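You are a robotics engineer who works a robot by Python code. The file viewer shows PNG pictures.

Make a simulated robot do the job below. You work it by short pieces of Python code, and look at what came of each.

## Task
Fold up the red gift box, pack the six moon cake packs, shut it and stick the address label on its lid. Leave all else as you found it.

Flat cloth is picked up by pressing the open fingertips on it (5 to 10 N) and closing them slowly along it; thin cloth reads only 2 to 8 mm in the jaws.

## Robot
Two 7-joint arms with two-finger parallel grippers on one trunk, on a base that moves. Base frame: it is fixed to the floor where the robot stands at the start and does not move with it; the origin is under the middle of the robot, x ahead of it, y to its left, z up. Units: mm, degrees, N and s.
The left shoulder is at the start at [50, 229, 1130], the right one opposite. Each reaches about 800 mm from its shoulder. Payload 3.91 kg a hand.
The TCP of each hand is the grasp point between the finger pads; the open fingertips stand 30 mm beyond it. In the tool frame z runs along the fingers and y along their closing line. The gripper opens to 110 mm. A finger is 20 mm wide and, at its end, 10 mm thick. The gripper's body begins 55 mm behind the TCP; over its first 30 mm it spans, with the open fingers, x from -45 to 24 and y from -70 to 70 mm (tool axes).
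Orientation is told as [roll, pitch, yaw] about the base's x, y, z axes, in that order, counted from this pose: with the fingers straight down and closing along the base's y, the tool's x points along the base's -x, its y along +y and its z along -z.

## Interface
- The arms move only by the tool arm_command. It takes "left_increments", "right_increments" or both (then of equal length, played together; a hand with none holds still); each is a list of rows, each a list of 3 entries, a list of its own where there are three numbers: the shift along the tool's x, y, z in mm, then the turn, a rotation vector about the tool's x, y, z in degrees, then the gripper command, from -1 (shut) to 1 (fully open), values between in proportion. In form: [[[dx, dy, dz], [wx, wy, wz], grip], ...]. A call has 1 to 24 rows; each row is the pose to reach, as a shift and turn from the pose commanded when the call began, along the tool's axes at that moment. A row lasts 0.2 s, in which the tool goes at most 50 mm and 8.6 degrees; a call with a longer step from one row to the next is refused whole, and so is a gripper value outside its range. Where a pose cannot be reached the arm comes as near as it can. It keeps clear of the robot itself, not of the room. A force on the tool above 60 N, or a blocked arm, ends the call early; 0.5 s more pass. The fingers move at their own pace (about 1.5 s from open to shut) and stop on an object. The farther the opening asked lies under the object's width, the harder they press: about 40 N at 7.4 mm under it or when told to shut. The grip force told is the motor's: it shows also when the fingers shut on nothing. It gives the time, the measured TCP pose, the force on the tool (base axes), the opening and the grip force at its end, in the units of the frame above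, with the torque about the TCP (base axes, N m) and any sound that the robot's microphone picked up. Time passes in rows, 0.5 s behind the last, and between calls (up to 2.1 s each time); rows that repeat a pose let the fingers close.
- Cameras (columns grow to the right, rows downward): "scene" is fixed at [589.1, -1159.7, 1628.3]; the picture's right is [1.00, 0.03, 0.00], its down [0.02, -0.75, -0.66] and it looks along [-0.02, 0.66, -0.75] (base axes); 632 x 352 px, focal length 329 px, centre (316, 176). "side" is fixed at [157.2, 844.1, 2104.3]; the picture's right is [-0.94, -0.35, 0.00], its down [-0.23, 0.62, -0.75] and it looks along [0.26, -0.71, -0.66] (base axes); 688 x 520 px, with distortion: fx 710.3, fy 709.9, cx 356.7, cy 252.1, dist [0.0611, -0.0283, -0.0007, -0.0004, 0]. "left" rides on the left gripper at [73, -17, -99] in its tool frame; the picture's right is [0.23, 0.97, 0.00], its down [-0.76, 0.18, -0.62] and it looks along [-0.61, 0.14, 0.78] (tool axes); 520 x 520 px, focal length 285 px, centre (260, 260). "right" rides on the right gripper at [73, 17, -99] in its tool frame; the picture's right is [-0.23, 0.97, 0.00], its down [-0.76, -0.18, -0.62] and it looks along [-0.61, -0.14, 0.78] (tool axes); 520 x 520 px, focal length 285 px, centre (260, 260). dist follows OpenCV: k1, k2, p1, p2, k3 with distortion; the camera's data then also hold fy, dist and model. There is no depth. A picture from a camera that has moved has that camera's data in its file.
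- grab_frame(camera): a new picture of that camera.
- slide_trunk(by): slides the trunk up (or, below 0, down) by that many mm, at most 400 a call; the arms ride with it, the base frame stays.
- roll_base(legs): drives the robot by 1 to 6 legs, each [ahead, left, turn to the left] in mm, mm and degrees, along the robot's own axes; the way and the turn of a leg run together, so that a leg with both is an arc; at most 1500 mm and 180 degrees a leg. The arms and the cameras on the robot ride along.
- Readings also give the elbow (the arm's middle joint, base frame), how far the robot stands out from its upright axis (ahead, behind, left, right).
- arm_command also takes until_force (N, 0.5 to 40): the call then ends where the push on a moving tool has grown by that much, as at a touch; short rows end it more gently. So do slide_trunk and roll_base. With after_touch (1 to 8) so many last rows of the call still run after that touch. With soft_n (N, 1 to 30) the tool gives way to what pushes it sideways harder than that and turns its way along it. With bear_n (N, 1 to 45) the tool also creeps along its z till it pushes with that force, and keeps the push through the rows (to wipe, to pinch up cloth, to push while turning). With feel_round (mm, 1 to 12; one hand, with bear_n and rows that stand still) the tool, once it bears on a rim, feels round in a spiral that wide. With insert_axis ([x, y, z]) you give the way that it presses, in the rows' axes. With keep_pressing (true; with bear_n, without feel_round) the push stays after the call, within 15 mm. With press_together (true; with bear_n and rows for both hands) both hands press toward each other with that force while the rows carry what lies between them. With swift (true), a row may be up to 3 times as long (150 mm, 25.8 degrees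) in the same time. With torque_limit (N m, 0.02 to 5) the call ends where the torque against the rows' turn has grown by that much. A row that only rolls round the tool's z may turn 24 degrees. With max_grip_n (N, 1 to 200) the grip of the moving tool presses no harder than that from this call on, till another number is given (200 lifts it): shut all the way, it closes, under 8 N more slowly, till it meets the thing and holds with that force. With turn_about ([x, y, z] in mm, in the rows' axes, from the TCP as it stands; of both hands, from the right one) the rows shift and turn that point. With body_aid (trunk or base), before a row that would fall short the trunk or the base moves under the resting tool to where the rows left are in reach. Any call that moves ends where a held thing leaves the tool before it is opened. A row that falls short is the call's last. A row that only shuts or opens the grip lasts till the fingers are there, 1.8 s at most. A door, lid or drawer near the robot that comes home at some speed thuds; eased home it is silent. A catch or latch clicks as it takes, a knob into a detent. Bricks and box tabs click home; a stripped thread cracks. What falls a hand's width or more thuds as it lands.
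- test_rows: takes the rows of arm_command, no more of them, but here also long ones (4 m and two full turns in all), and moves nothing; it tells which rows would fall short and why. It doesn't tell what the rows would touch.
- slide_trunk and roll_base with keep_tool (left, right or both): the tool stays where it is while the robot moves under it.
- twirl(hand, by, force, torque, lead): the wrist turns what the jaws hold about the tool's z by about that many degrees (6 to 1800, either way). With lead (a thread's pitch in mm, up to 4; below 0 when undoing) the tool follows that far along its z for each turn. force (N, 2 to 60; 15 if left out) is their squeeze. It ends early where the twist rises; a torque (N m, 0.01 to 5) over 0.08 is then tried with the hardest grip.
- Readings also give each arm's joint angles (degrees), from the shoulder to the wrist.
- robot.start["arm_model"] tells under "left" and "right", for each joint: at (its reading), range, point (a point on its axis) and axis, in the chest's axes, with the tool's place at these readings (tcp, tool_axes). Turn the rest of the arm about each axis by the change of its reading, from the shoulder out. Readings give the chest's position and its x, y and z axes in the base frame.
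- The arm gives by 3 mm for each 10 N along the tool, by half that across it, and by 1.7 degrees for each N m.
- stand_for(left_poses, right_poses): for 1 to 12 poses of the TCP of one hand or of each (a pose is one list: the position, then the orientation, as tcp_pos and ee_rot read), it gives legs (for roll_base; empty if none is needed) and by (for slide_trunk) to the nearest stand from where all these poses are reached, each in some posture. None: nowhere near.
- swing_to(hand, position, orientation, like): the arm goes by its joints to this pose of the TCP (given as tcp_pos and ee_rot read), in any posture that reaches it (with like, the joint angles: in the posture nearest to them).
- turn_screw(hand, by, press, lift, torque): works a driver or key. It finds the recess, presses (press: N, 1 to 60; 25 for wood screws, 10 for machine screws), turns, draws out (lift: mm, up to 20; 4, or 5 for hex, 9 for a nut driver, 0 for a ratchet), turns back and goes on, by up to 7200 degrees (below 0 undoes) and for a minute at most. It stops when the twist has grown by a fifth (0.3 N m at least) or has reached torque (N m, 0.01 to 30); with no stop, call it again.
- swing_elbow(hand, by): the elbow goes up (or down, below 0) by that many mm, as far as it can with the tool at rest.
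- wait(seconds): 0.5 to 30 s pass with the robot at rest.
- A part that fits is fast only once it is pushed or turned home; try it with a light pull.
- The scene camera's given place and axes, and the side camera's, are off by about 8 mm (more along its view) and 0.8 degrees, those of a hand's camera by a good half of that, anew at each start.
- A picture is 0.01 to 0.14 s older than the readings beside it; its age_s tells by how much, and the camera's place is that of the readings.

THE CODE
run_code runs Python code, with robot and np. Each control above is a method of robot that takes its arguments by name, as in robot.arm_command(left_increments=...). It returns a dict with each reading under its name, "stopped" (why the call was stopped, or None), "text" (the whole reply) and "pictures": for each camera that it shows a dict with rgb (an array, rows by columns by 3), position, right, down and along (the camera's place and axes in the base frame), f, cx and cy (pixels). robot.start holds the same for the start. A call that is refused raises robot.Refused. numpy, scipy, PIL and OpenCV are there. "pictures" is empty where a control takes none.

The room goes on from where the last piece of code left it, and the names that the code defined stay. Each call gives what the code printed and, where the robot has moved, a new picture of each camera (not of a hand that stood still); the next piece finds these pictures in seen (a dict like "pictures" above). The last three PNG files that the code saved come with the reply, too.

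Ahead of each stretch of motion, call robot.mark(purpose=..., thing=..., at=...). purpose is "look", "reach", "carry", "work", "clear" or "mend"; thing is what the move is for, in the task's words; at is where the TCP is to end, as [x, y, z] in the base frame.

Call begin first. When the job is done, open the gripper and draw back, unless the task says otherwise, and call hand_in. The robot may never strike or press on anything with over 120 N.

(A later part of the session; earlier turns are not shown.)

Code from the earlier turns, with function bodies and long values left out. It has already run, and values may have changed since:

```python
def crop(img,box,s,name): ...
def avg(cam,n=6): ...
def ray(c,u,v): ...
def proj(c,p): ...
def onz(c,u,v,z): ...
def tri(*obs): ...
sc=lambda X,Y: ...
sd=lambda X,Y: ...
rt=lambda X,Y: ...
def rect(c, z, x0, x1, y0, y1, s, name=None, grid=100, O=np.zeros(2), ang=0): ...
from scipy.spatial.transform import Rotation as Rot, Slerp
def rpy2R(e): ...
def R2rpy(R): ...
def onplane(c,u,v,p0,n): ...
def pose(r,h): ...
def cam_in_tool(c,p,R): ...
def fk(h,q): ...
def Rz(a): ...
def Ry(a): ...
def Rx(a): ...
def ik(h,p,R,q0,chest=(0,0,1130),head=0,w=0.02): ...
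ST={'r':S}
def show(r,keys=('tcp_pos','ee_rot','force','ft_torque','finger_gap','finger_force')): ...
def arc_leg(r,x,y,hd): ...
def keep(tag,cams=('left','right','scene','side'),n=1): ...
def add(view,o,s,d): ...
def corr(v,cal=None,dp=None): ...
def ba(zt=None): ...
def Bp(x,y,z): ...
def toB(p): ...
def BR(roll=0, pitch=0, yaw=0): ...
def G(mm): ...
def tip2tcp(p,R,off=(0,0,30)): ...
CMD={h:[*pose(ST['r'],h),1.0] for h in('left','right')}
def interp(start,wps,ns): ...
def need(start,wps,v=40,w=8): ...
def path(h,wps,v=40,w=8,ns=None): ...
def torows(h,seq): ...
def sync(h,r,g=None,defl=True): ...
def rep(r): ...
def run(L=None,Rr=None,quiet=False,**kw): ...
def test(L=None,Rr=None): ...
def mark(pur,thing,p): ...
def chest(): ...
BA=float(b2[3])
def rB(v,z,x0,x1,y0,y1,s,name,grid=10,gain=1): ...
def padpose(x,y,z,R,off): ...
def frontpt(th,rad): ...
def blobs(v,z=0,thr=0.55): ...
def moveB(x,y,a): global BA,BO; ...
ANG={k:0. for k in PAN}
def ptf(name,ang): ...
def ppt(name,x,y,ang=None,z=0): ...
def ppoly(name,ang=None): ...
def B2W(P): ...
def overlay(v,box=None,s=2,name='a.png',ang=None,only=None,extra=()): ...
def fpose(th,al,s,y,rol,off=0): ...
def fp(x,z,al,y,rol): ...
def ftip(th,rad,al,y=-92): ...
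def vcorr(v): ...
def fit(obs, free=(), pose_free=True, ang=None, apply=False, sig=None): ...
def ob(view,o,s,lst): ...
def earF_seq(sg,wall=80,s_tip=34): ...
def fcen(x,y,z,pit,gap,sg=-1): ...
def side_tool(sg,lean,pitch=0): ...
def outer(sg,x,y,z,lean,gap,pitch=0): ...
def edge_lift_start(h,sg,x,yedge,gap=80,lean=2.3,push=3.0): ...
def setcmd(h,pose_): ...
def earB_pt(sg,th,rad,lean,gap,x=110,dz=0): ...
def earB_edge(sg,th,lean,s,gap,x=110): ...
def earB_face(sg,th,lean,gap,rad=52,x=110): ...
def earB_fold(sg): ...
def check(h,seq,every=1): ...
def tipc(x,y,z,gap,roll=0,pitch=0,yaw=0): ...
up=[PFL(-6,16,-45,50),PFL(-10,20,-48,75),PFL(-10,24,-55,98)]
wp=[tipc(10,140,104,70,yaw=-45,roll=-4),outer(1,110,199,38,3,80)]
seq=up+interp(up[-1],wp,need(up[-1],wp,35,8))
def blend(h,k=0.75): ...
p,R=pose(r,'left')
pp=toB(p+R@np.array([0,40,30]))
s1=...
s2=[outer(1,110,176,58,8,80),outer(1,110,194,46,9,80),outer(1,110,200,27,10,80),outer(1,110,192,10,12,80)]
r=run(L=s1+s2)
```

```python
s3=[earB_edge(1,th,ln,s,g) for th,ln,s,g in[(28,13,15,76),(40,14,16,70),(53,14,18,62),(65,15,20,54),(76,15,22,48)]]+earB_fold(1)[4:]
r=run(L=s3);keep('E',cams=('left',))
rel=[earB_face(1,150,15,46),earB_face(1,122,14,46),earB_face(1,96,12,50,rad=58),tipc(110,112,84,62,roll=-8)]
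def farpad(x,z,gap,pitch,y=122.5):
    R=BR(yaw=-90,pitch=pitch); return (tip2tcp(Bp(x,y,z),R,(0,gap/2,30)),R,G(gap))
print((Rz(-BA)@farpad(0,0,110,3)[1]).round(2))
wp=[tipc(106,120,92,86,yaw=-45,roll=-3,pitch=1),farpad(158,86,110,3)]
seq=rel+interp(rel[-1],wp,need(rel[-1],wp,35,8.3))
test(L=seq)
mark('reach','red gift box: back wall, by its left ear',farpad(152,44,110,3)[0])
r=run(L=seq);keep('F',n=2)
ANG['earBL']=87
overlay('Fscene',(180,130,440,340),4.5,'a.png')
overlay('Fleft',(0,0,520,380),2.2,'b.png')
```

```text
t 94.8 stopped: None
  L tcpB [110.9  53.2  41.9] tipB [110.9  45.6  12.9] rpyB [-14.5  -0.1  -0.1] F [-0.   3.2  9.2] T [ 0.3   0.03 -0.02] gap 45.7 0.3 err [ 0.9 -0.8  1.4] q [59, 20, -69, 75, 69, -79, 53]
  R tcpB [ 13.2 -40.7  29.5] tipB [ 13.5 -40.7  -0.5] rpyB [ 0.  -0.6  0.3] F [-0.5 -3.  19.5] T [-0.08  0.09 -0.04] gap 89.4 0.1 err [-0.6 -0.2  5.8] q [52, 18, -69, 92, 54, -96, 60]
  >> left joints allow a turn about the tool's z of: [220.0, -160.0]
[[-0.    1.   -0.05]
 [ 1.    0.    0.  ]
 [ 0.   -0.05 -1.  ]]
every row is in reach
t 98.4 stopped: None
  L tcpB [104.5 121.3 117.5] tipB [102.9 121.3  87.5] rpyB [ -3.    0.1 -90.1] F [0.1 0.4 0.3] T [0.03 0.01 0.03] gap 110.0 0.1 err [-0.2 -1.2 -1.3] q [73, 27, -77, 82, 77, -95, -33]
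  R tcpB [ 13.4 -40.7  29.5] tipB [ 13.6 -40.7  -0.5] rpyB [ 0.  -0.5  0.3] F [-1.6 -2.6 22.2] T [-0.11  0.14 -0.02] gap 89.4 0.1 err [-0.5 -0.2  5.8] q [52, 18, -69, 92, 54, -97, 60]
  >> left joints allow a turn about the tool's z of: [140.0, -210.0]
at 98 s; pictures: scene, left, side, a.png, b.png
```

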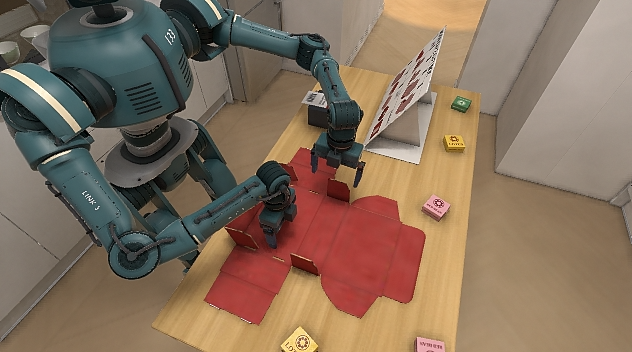

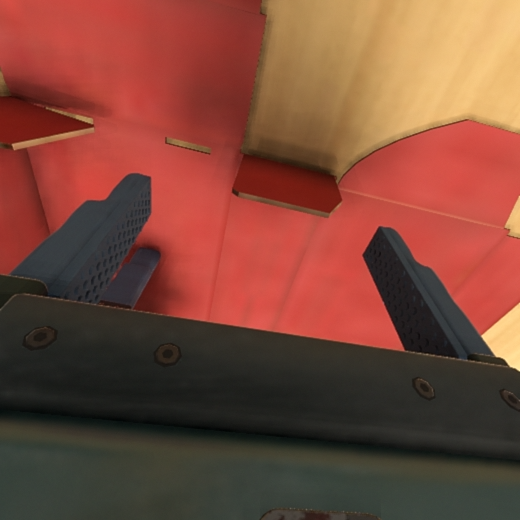

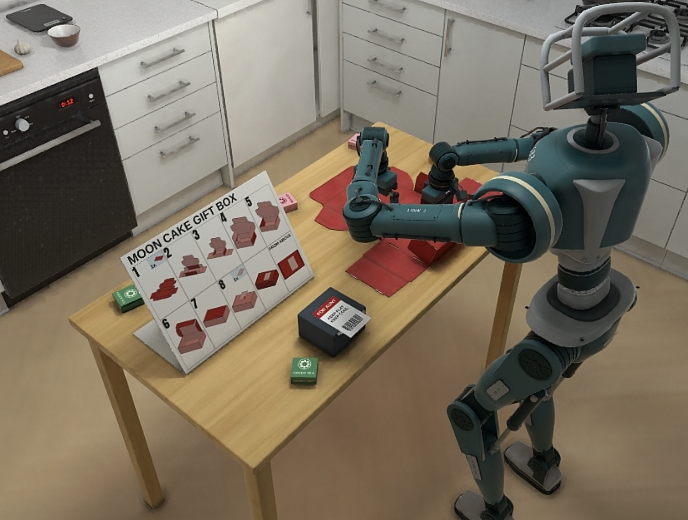

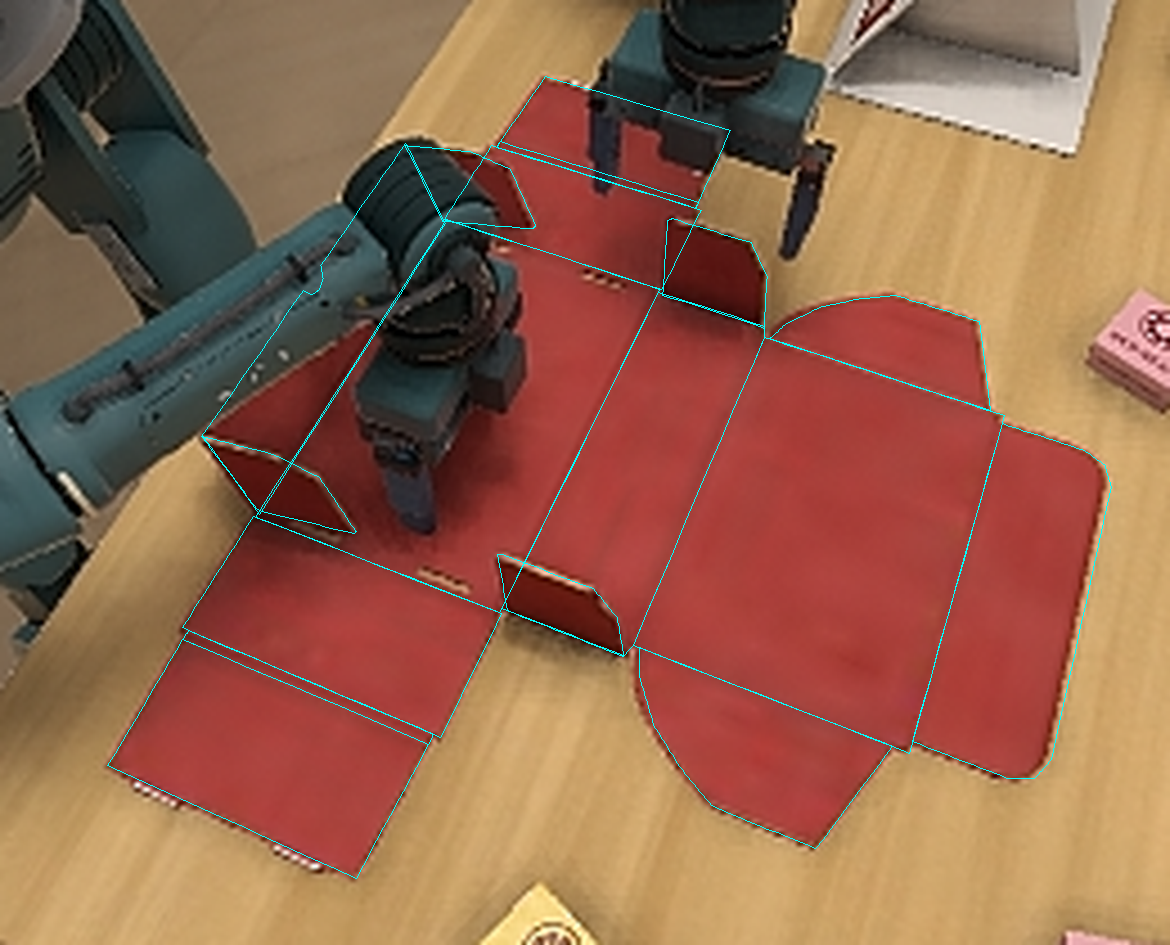

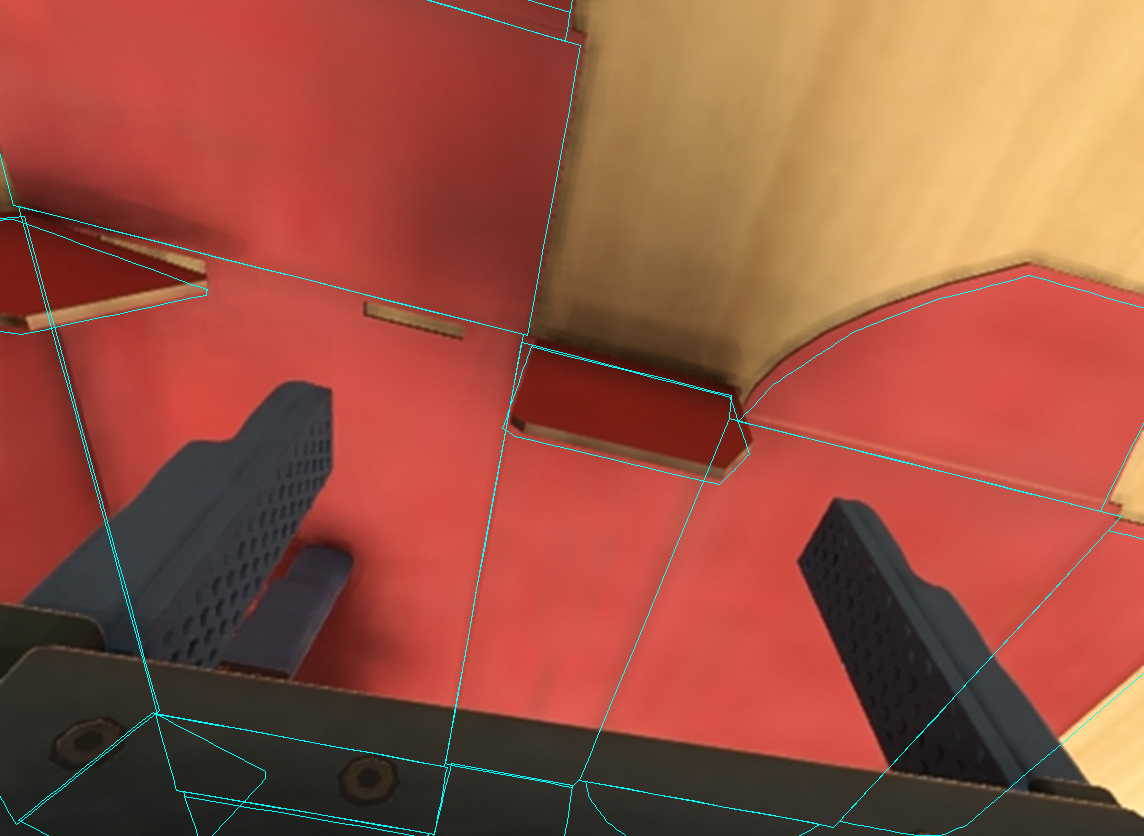

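```python
def Ept(th,pitch,y=123.5):
    ph=np.radians(32+th); x=78+83*np.cos(ph); z=-1+83*np.sin(ph); return farpad(x,z,min(110,2*x),pitch,y)
app=[farpad(156,64,110,3,123.5),farpad(153,45,110,3,123.5)]
arc=[Ept(th,pt) for th,pt in[(0,3),(7,3),(16,3),(27,3),(39,3),(51,3),(62,3),(70,2.5)]]
test(L=app+arc)
mark('work','red gift box: raise the back wall and lid',Ept(89,0)[0])
r=run(L=app+arc);keep('G',n=2)
overlay('Gscene',(180,100,440,340),4,'a.png',ang=dict(ANG,back=70,lid=-3))
overlay('Gleft',(0,0,520,380),2.2,'b.png',ang=dict(ANG,back=70,lid=-3))
```

```text
every row is in reach
t 100.9 stopped: None
  L tcpB [  8.7 121.3 117.9] tipB [  8.2 121.3  87.9] rpyB [ -0.9   0.1 -90. ] F [ 1.9  0.3 11.8] T [ 0.03 -0.76 -0.01] gap 110.0 0.2 err [ 1.6 -2.2  5.3] q [69, 35, -78, 108, 75, -95, -15]
  R tcpB [ 12.9 -41.2  30.4] tipB [ 13.1 -41.2   0.4] rpyB [ 0.  -0.4  0.3] F [-4.  -1.6 21.4] T [-0.12  0.17  0.07] gap 89.4 0.1 err [-1.  -0.7  6.7] q [52, 18, -69, 92, 54, -96, 60]
  >> left joints allow a turn about the tool's z of: [150.0, -190.0]
at 101 s; pictures: scene, left, side, a.png, b.png
```

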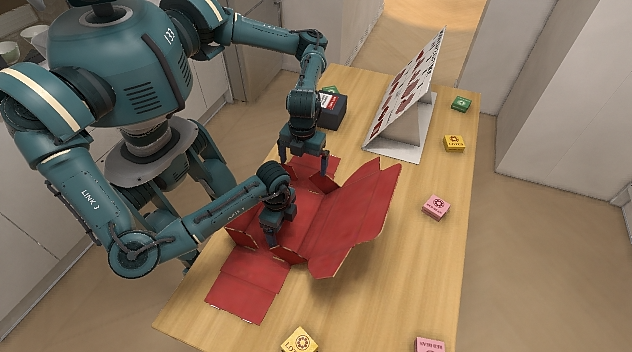

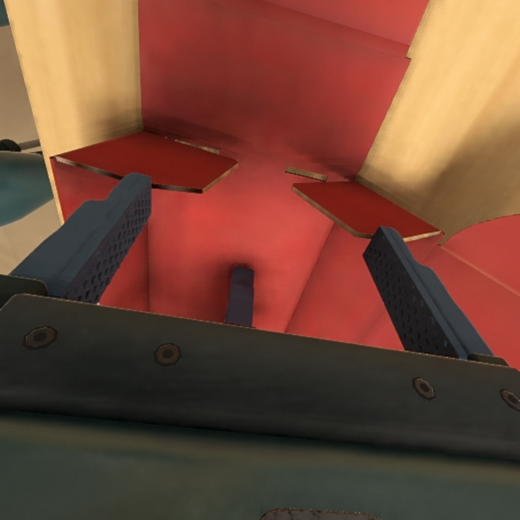

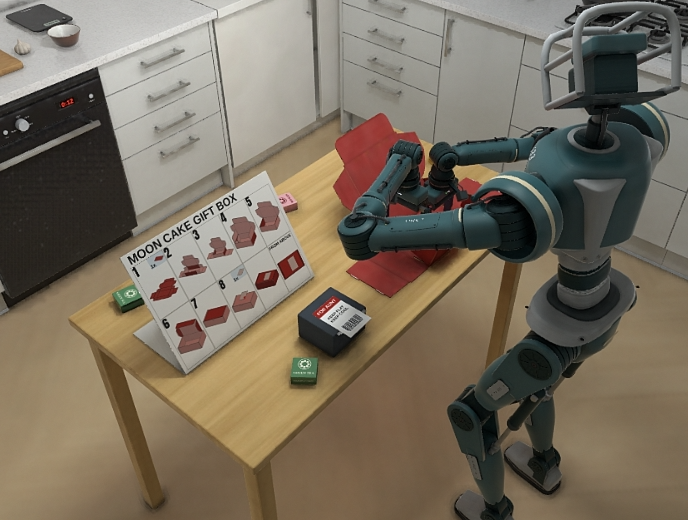

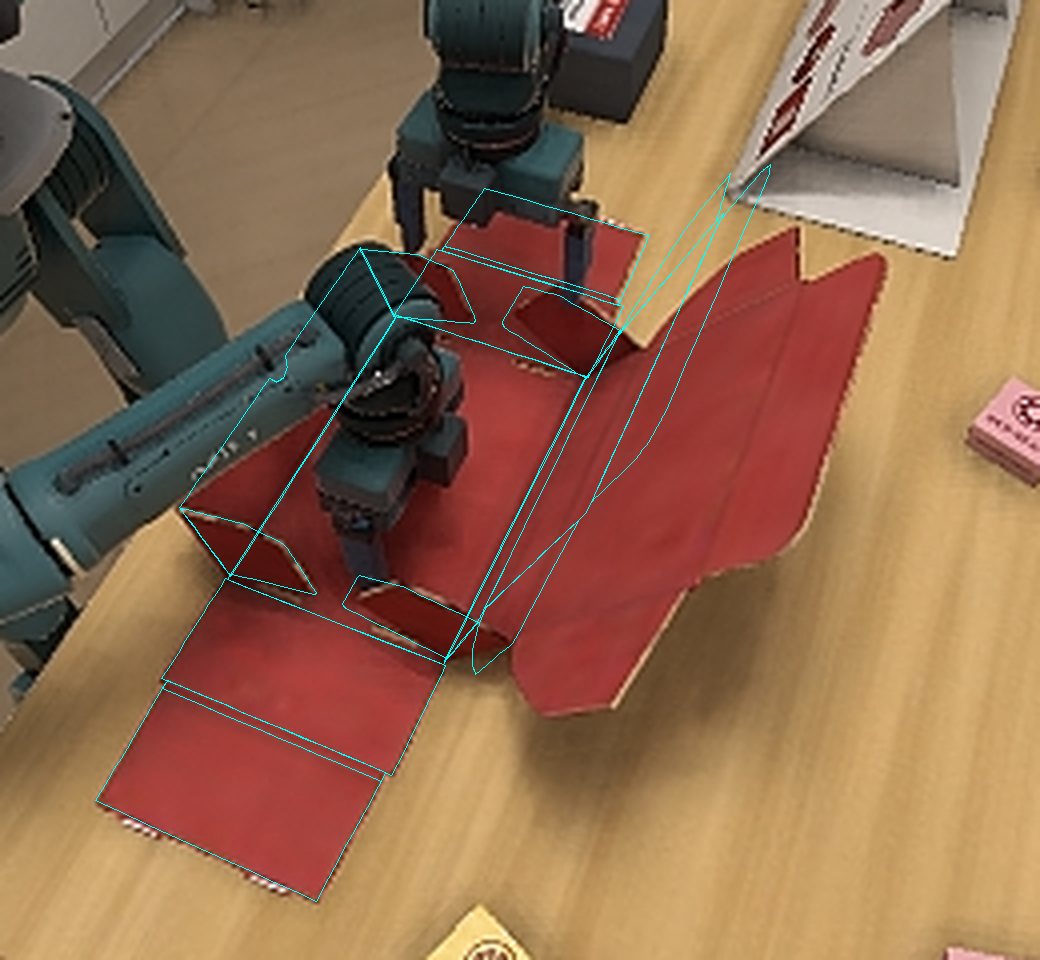

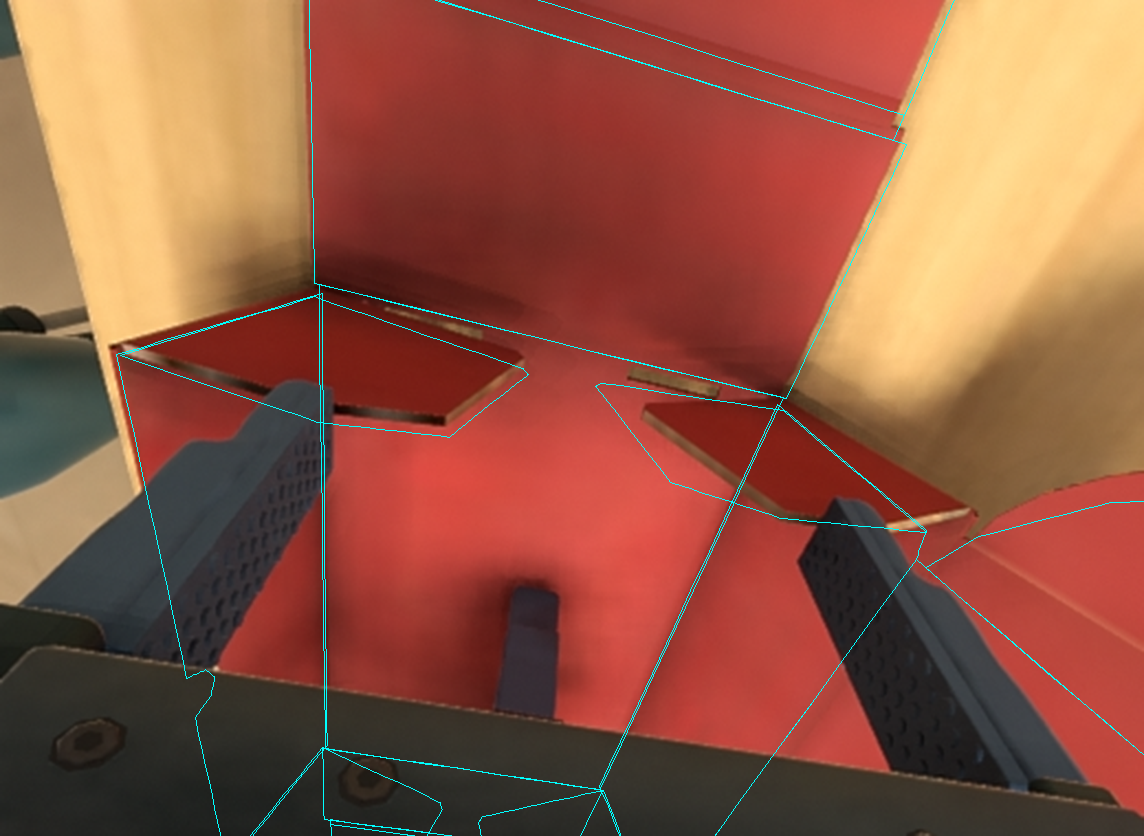

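```python
o1=ob('Gleft',(0,0),2.2,[('floor',58,116.6,717,388),('floor',25.2,116.6,630,374),('earBL',151,120,972,511),('earBL',83,193,646,411),('earFL',-134.5,194,445,420),('earFL',-82.5,193,522,361),('front',-151.7,120,116,348)])
o1+=ob('Gscene',(180,100),4,[('dustL',277.4,176.5,797,228),('dustR',277.4,-176.5,614,707),('inR',72.7,-276.3,317,901),('inR',-72.7,-276.3,96,800),('inL',72.7,276.3,646,234)])
x=fit(o1,free=['back','lid','front','earBL','earFL'],ang=dict(ANG,back=52,lid=-5))
p,R=pose(ST['r'],'left');print('far pad',toB(p+R@np.array([0,55,30])).round(1))
```

```text
pose [-1.7  0.3  0.4] sd [0.8 0.6 0.1] {'back': (49.9, 0.7), 'lid': (1.0, 1.3), 'front': (72.7, 0.6), 'earBL': (85.5, 0.6), 'earFL': (87.8, 0.6)} res [2.5 1.4 0.3 0.2 0.7 0.7 0.5 1.5 0.2 0.6 0.5 0.2]
far pad [ 63.2 121.3  87. ]
at 101 s; pictures: none, as the robot has not moved
```

```python
moveB(-1.0,0.3,0.3)
def wpt(s,t,th): a=np.radians(th); return 78+s*np.cos(a)-t*np.sin(a),-1+s*np.sin(a)+t*np.cos(a)
def E2(th,lam,dz=-2.5,y=123.5):
    if th<63: x,z=wpt(59,66.6,th)
    else: x,z=wpt(63.5,57.7,th);x-=10
    cx,cz=wpt(69,49,90-lam);cx=-cx+1.5
    g=min(110,x-cx); pit=np.degrees(np.arctan2(cz-z,g+10)) if th>=70 else 2.5*(70-th)/20+0.5
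    return farpad(x,z+dz,g,pit,y)
seq=[E2(th,lam,dz) for th,lam,dz in[(55,17.4,-4),(60,17.4,-3.5),(64,17.4,-3),(68,17.4,-2.5),(72,16,-2.5),(76,13,-2.5),(80,9.5,-2.5),(84,6,-2.5),(87,3,-2.5),(89,1,-2.5),(89,1,-2.5)]]
for p,R,g in seq: print(toB(p+R[:,2]*30).round(1),round((g+1)*55),R2rpy(Rz(-BA)@R).round(1))
r=run(L=seq,until_force=14);keep('H',n=2)
ANG.update(back=88,front=88,earBL=86,earFL=88)
overlay('Hscene',(180,100,440,340),4,'a.png')
overlay('Hleft',(0,0,520,380),2.2,'b.png')
overlay('Hright',(0,0,520,380),2.2,'c.png')
```

```text
box [ 480.2 -647.   853. ] -20.06
[  3.5 123.5  83.8] 108 [ -2.4   0.  -90. ]
[ -0.3 123.5  81.4] 100 [ -1.7   0.  -90. ]
[ -3.2 123.5  79.4] 94 [ -1.2   0.  -90. ]
[ -6.  123.5  77.6] 89 [ -0.8   0.  -90. ]
[ -7.8 123.5  75.4] 81 [ -1.   0. -90.]
[ -8.4 123.5  73.2] 72 [ -1.9   0.  -90. ]
[ -8.6 123.5  70.6] 62 [ -2.9   0.  -90. ]
[ -8.8 123.5  67.6] 52 [ -4.2   0.  -90. ]
[ -8.6 123.5  65. ] 45 [ -5.2   0.  -90. ]
[ -8.5 123.5  63.1] 40 [ -6.1   0.  -90. ]
[ -8.5 123.5  63.1] 40 [ -6.1   0.  -90. ]
t 103.2 stopped: None
  L tcpB [ -5.3 122.4  99.6] tipB [ -8.3 122.4  69.7] rpyB [ -5.7   0.  -90.1] F [ 0.1  1.2 14.5] T [ 0.01  0.   -0.01] gap 39.4 0.1 err [ 0.  -1.1  6.6] q [66, 35, -78, 107, 77, -95, -16]
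  R tcpB [ 13.7 -41.6  30.4] tipB [ 13.9 -41.6   0.4] rpyB [ 0.  -0.4 -0. ] F [-2.8 -2.  22.8] T [-0.16  0.15  0.05] gap 89.4 0.0 err [-1.  -0.7  6.7] q [52, 18, -69, 92, 54, -96, 60]
  >> left joints allow a turn about the tool's z of: [150.0, -190.0]
at 103 s; pictures: scene, left, side, a.png, b.png, c.png
```

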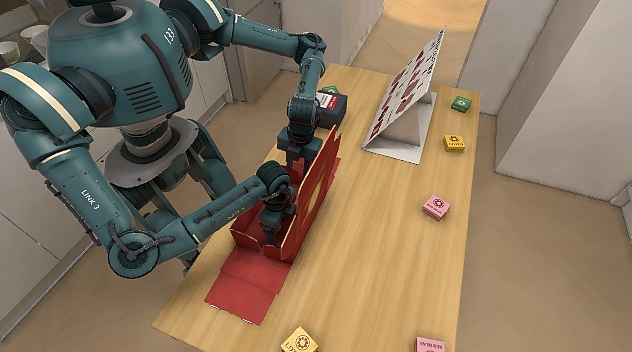

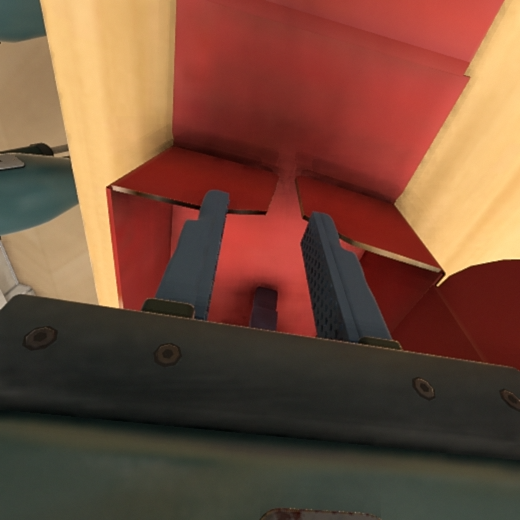

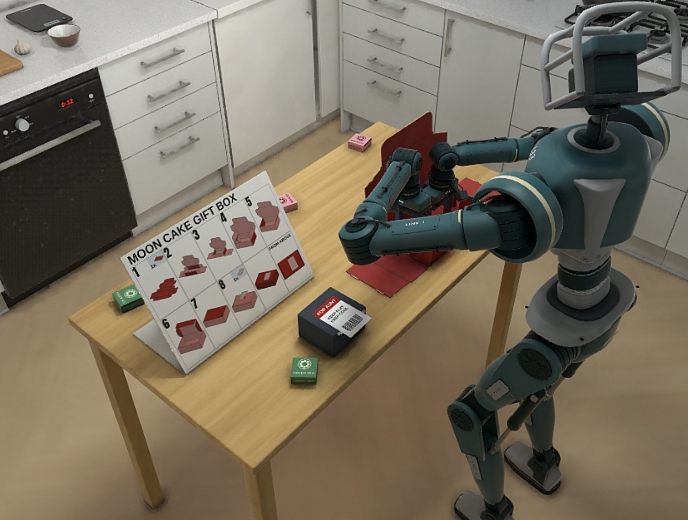

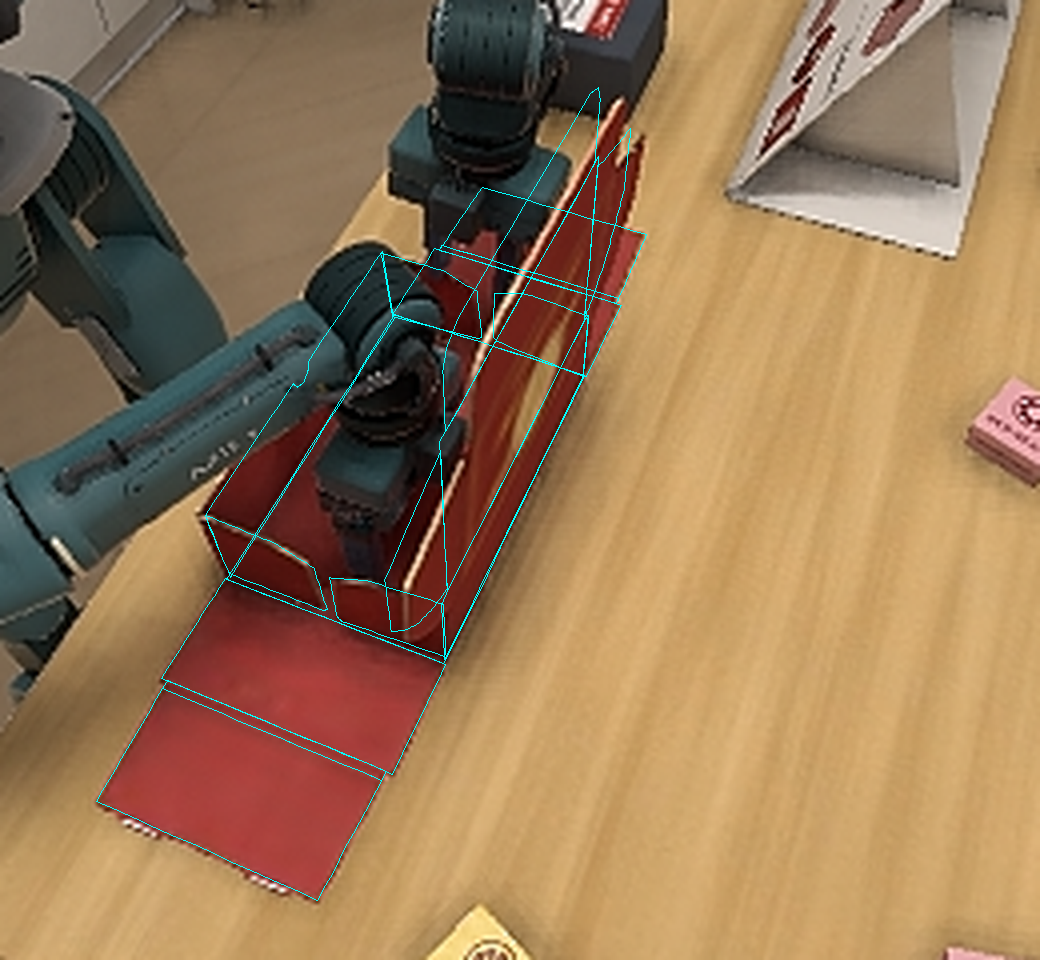

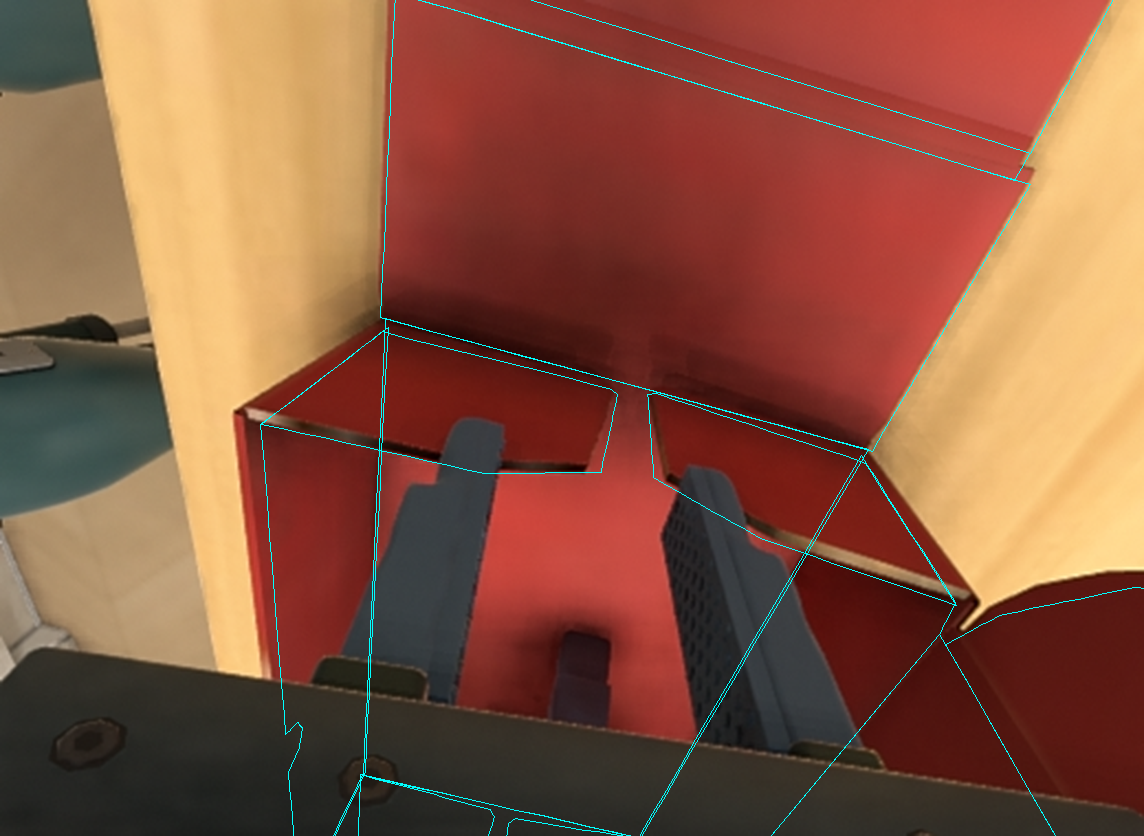

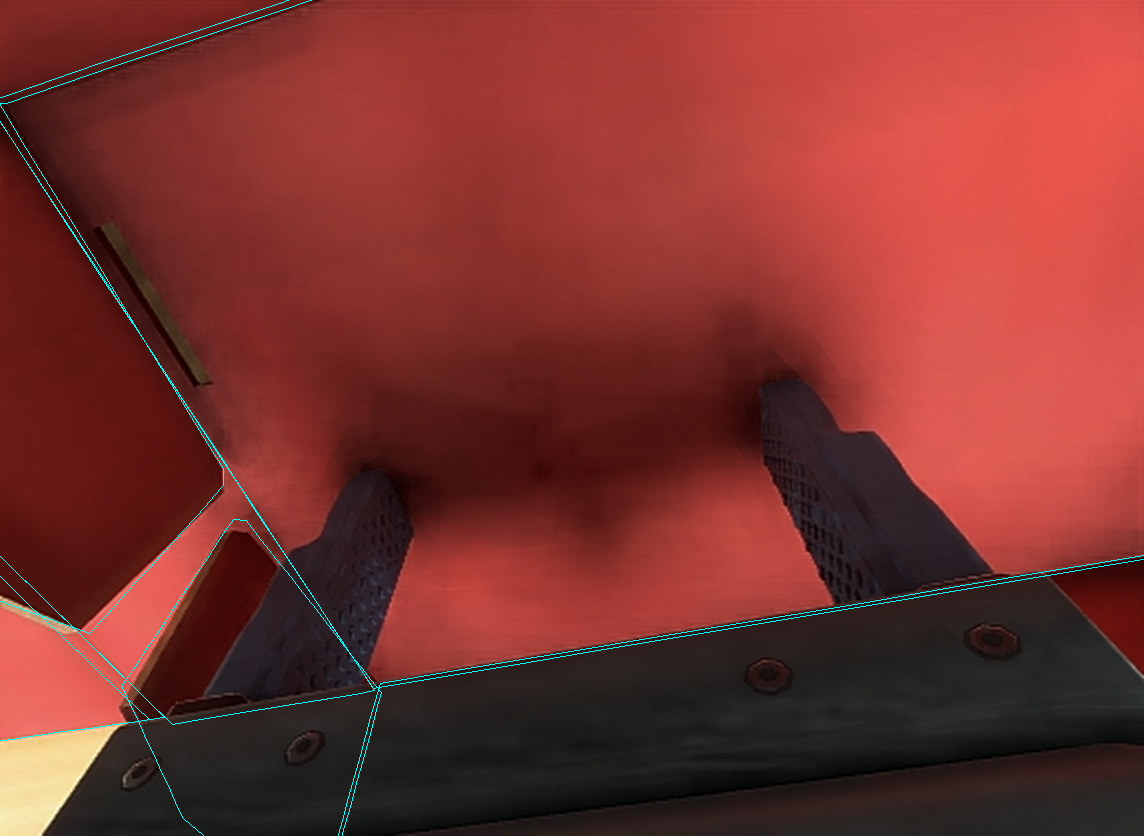

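```python
o1=ob('Hleft',(0,0),2.2,[('earBL',151,120,968,598),('earBL',135.4,194,668,480),('earFL',-134.5,194,586,468),('front',-151.7,120,243,411),('outL',79.4,197.3,1034,169),('floor',78,122.7,872,446),('floor',-78,122.7,380,318)])
o1+=ob('Hscene',(180,100),4,[('inR',72.7,-276.3,317,901),('inR',-72.7,-276.3,97,800),('inL',72.7,276.3,645,233),('front',-151.7,-120,201,515),('dustR',277.4,-176.5,406,586)])
o1+=ob('Hright',(0,0),2.2,[('floor',-25.2,-116.6,203,384),('floor',-58,-116.6,106,226),('earFR',-134.5,-194,78,628),('earFR',-84,-194,224,486),('earBR',84.5,-194,229,531),('earBR',135.4,-194,124,708)])
x=fit(o1,free=['back','lid','front','earBL','earFL','earBR','earFR'],ang=dict(ANG,back=85,front=85))
```

```text
pose [-0.5  0.3  0.2] sd [0.7 0.6 0.2] {'back': (85.1, 0.3), 'lid': (-0.2, 0.7), 'front': (85.4, 0.5), 'earBL': (85.9, 0.6), 'earFL': (88.3, 0.6), 'earBR': (86.1, 0.5), 'earFR': (89.6, 0.7)} res [2.7 0.6 0.6 0.6 1.6 1.6 2.8 1.1 0.7 0.3 0.6 0.1 0.9 1.  0.6 1.5 1.  0.1]
at 103 s; pictures: none, as the robot has not moved
```

```python
moveB(-0.3,0.2,0.15)
pl,Rl,gl=CMD['left']
Lw=[(pl+Rz(BA)@np.array([0,0,-3.3]),Rz(BA)@Ry(0.6)@Rz(-BA)@Rl,G(31.5))]
sync('right',ST['r'])
Rw=[tipc(13,-42,14,84),tipc(8,-52,62,56),tipc(4,-72,86,36),tipc(0,-116,86,32),tipc(0,-122,66,32)]
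mark('reach','red gift box: pinch both right ears',Bp(0,-121,30))
Ls=interp(CMD['left'],Lw,[3]);Rs=interp(CMD['right'],Rw,[1,2,1,2,1])
r=run(L=Ls,quiet=True)
r=run(Rr=Rs);keep('I',n=2)
ANG.update(back=89,front=89,earBL=86,earFL=88,earBR=86,earFR=89.6)
overlay('Ileft',(0,0,520,380),2.2,'b.png',only=['front','back','earBL','earFL','floor'])
overlay('Iright',(60,60,460,340),3,'c.png',only=['front','back','earBR','earFR','floor'])
```

```text
box [ 480.  -646.7  853. ] -19.91
t 106.7 stopped: None
  L tcpB [ -3.  121.8  95.1] tipB [ -6.5 121.9  65.3] rpyB [ -6.6   0.2 -90.2] F [ 0.8  0.3 16.2] T [0.02 0.06 0.05] gap 30.0 0.1 err [ 1.7 -1.5  5.4] q [66, 35, -78, 106, 77, -95, -16]
  R tcpB [   1.1 -122.4   93.1] tipB [   1.  -122.4   63.1] rpyB [-0.1  0.2  0. ] F [0.2 0.6 0.1] T [0.   0.   0.02] gap 32.0 0.1 err [ 1.1 -0.4 -2.9] q [59, 34, -69, 106, 66, -99, 60]
  >> right joints allow a turn about the tool's z of: [120.0, -230.0]
at 107 s; pictures: scene, right, left, side, b.png, c.png
```

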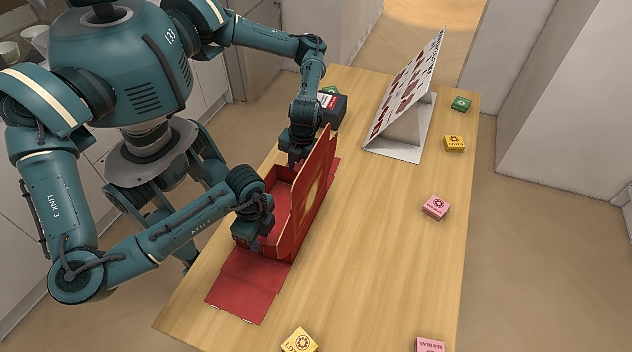

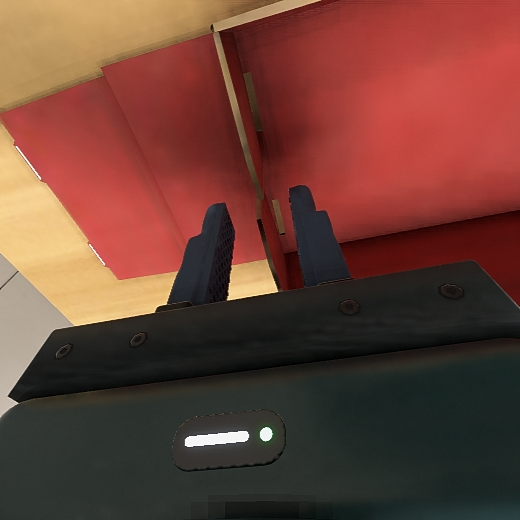

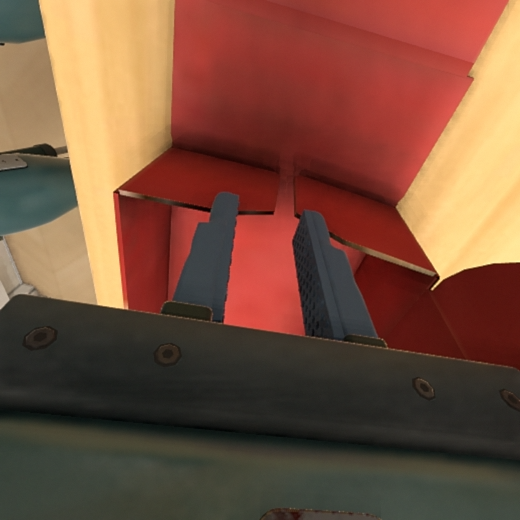

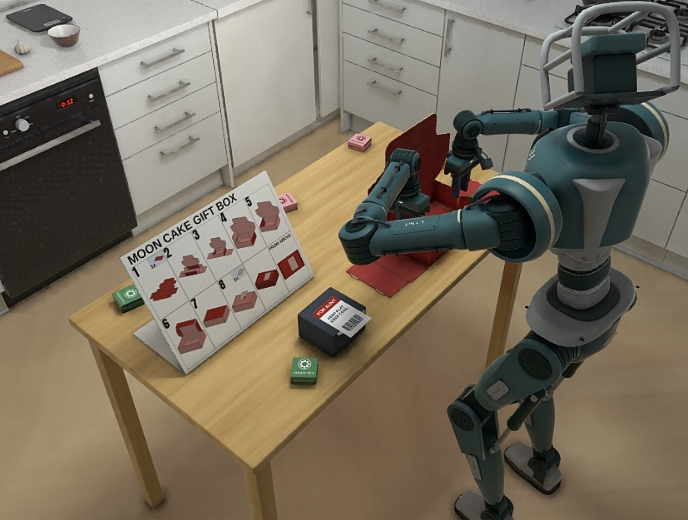

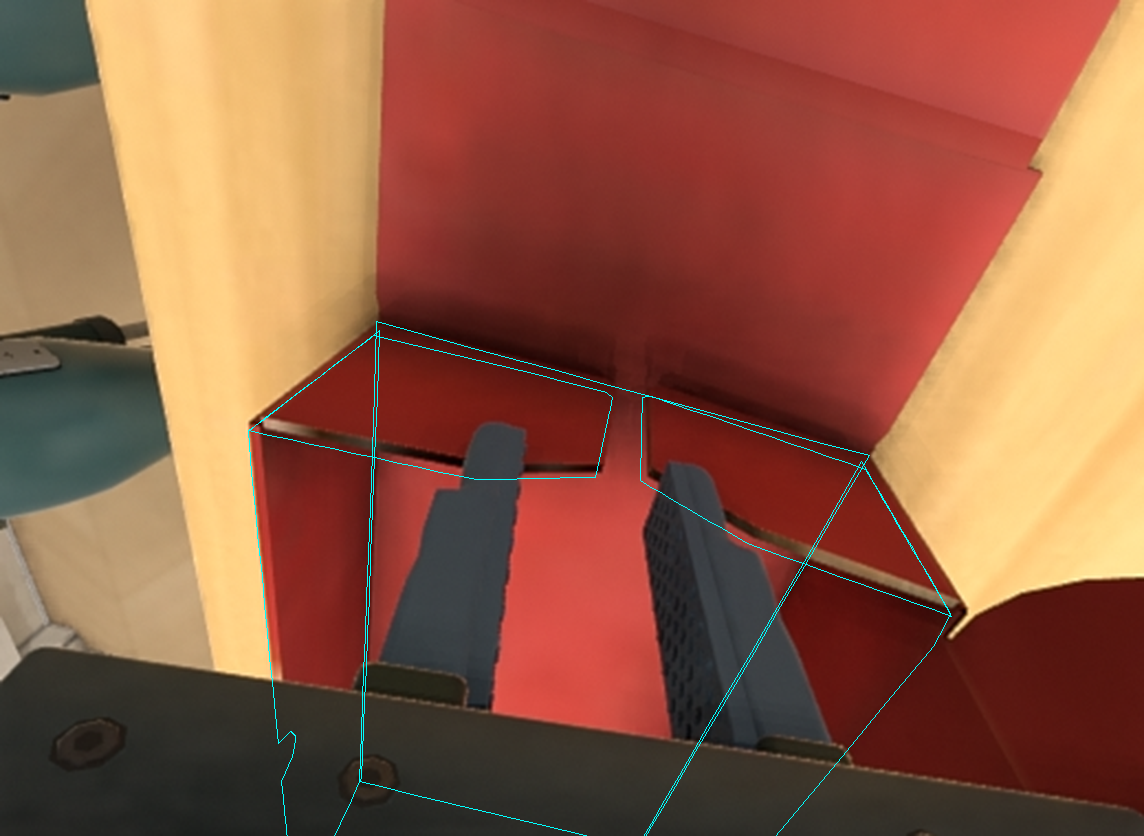

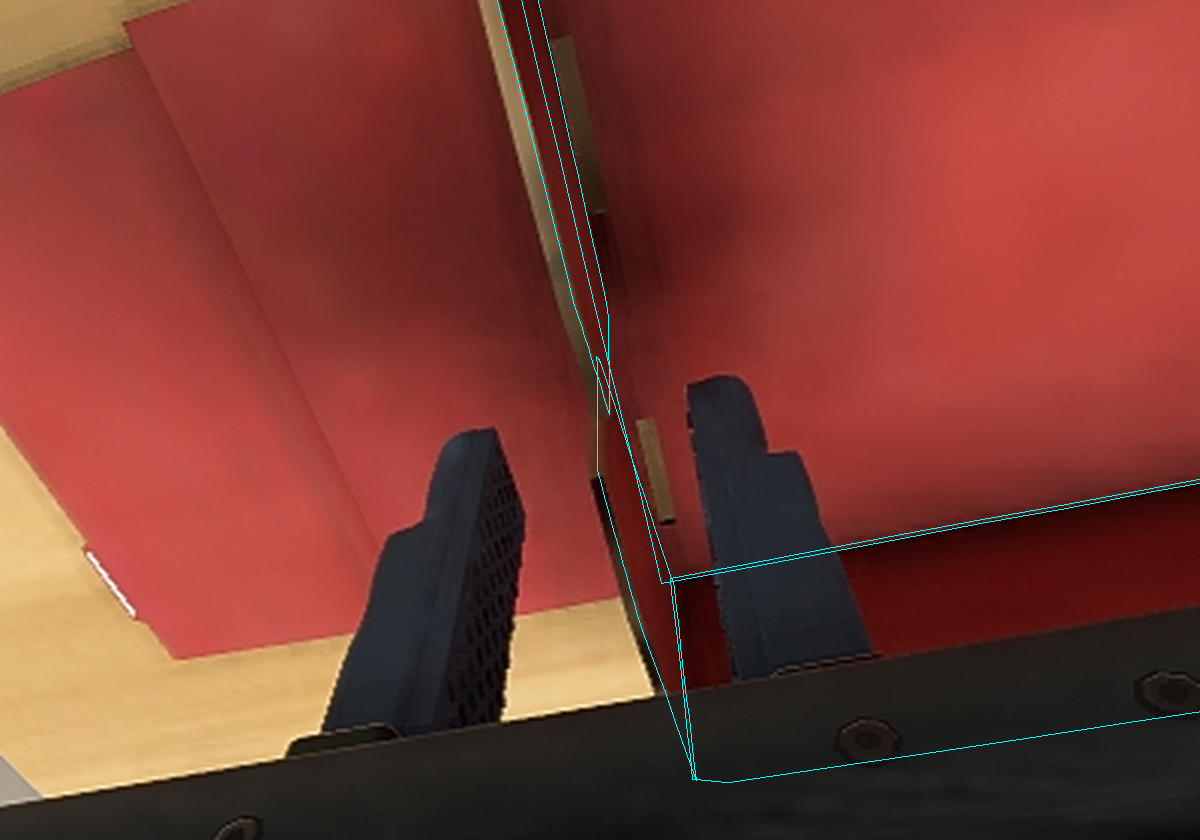

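```python
def sync(h,r,g=None,defl=True):
    p,R=pose(r,h); F=R.T@np.array(r[h+'_force'])
    if defl and np.linalg.norm(F)>2:
        p=p-R@(F*np.array([.25,.25,.42])); R=Rot.from_rotvec(-np.radians(1.7)*np.array(r[h+'_ft_torque'])).as_matrix()@R
    CMD[h]=[p,R,CMD[h][2] if g is None else g]
blend('right',0.85)
dn=path('right',[tipc(0.5,-121.5,12,28),tipc(0.5,-121,2,22)],ns=[2,2])
r=run(Rr=dn,quiet=True)
r=run(Rr=[tipc(0.5,-120.7,0.8,12),tipc(0.5,-120.5,0.0,0),tipc(0.5,-120.5,0.0,0)])
keep('J',cams=('right','scene'))
```

```text
t 108.8 stopped: None
  L tcpB [ -3.  121.8  95. ] tipB [ -6.5 121.8  65.2] rpyB [ -6.6   0.1 -90.2] F [-0.2 -0.4 15.4] T [0.04 0.06 0.04] gap 30.0 0.0 err [ 1.7 -1.5  5.3] q [66, 35, -78, 106, 77, -95, -16]
  R tcpB [  -0.5 -120.8   29.9] tipB [-5.000e-01 -1.208e+02 -1.000e-01] rpyB [0.  0.  0.1] F [1.1 0.6 3.3] T [0.   0.02 0.02] gap 2.4 40.0 err [-1.  -0.3 -0.1] q [54, 33, -73, 101, 60, -91, 58]
  >> right joints allow a turn about the tool's z of: [140.0, -240.0]
at 109 s; pictures: scene, right, side
```

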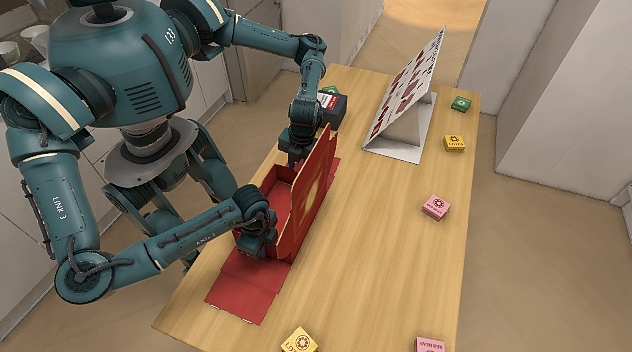

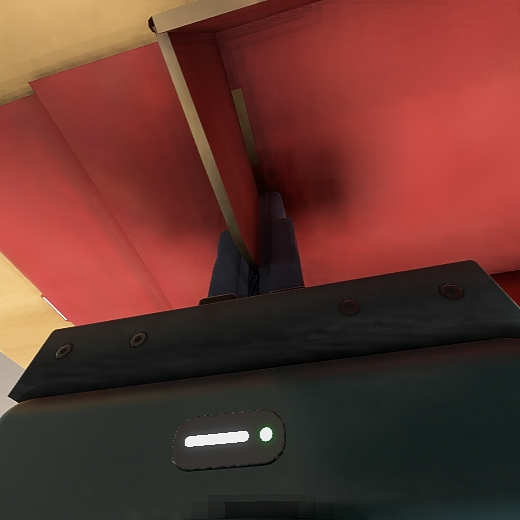

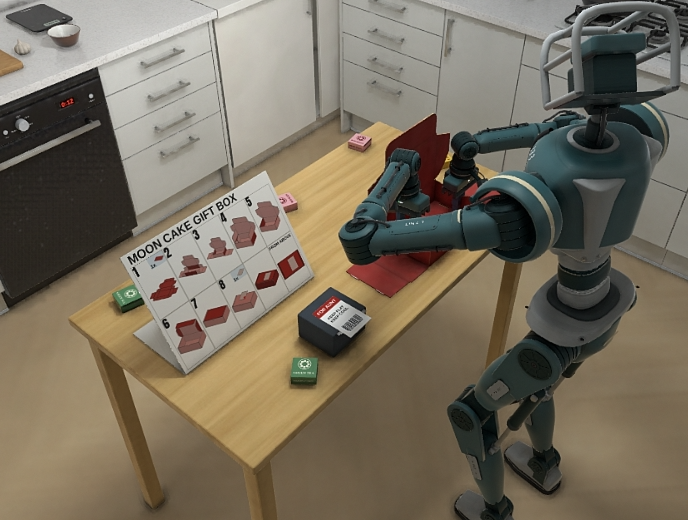

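```python
r=run(Rr=[CMD['right']]*2,bear_n=18,keep_pressing=True,quiet=True)
sync('left',ST['r'])
Lw=[tipc(-6,123,80,36,yaw=-90,pitch=5),tipc(-6,142,86,50,yaw=-75,pitch=3),outer(1,0,282,36,3,80)]
seq=interp(CMD['left'],Lw,[2,2,10]);test(L=seq)
mark('reach','red gift box: left side wall',outer(1,0,281,0,3,80)[0])
r=run(L=seq);keep('K',n=2)
overlay('Kscene',(180,100,440,340),4,'a.png')
overlay('Kleft',(0,0,520,380),2.2,'b.png')
```

```text
every row is in reach
t 112.8 stopped: None
  L tcpB [2.000e-01 2.438e+02 6.620e+01] tipB [1.000e-01 2.423e+02 3.620e+01] rpyB [-2.9  0.2 -0.1] F [0.2 0.9 0.3] T [-0.01 -0.01 -0.01] gap 80.0 0.1 err [ 0.2  0.2 -1.9] q [53, 57, -69, 115, 70, -86, 59]
  R tcpB [  -0.4 -120.6   29.9] tipB [-4.000e-01 -1.206e+02 -1.000e-01] rpyB [0.  0.  0.2] F [-3.8 -1.6 18.3] T [ 0.    0.12 -0.01] gap 2.4 40.3 err [-0.9 -0.4  7.8] q [54, 33, -73, 101, 60, -91, 57]
  >> left joints allow a turn about the tool's z of: [230.0, -130.0]
at 113 s; pictures: scene, left, side, a.png, b.png
```

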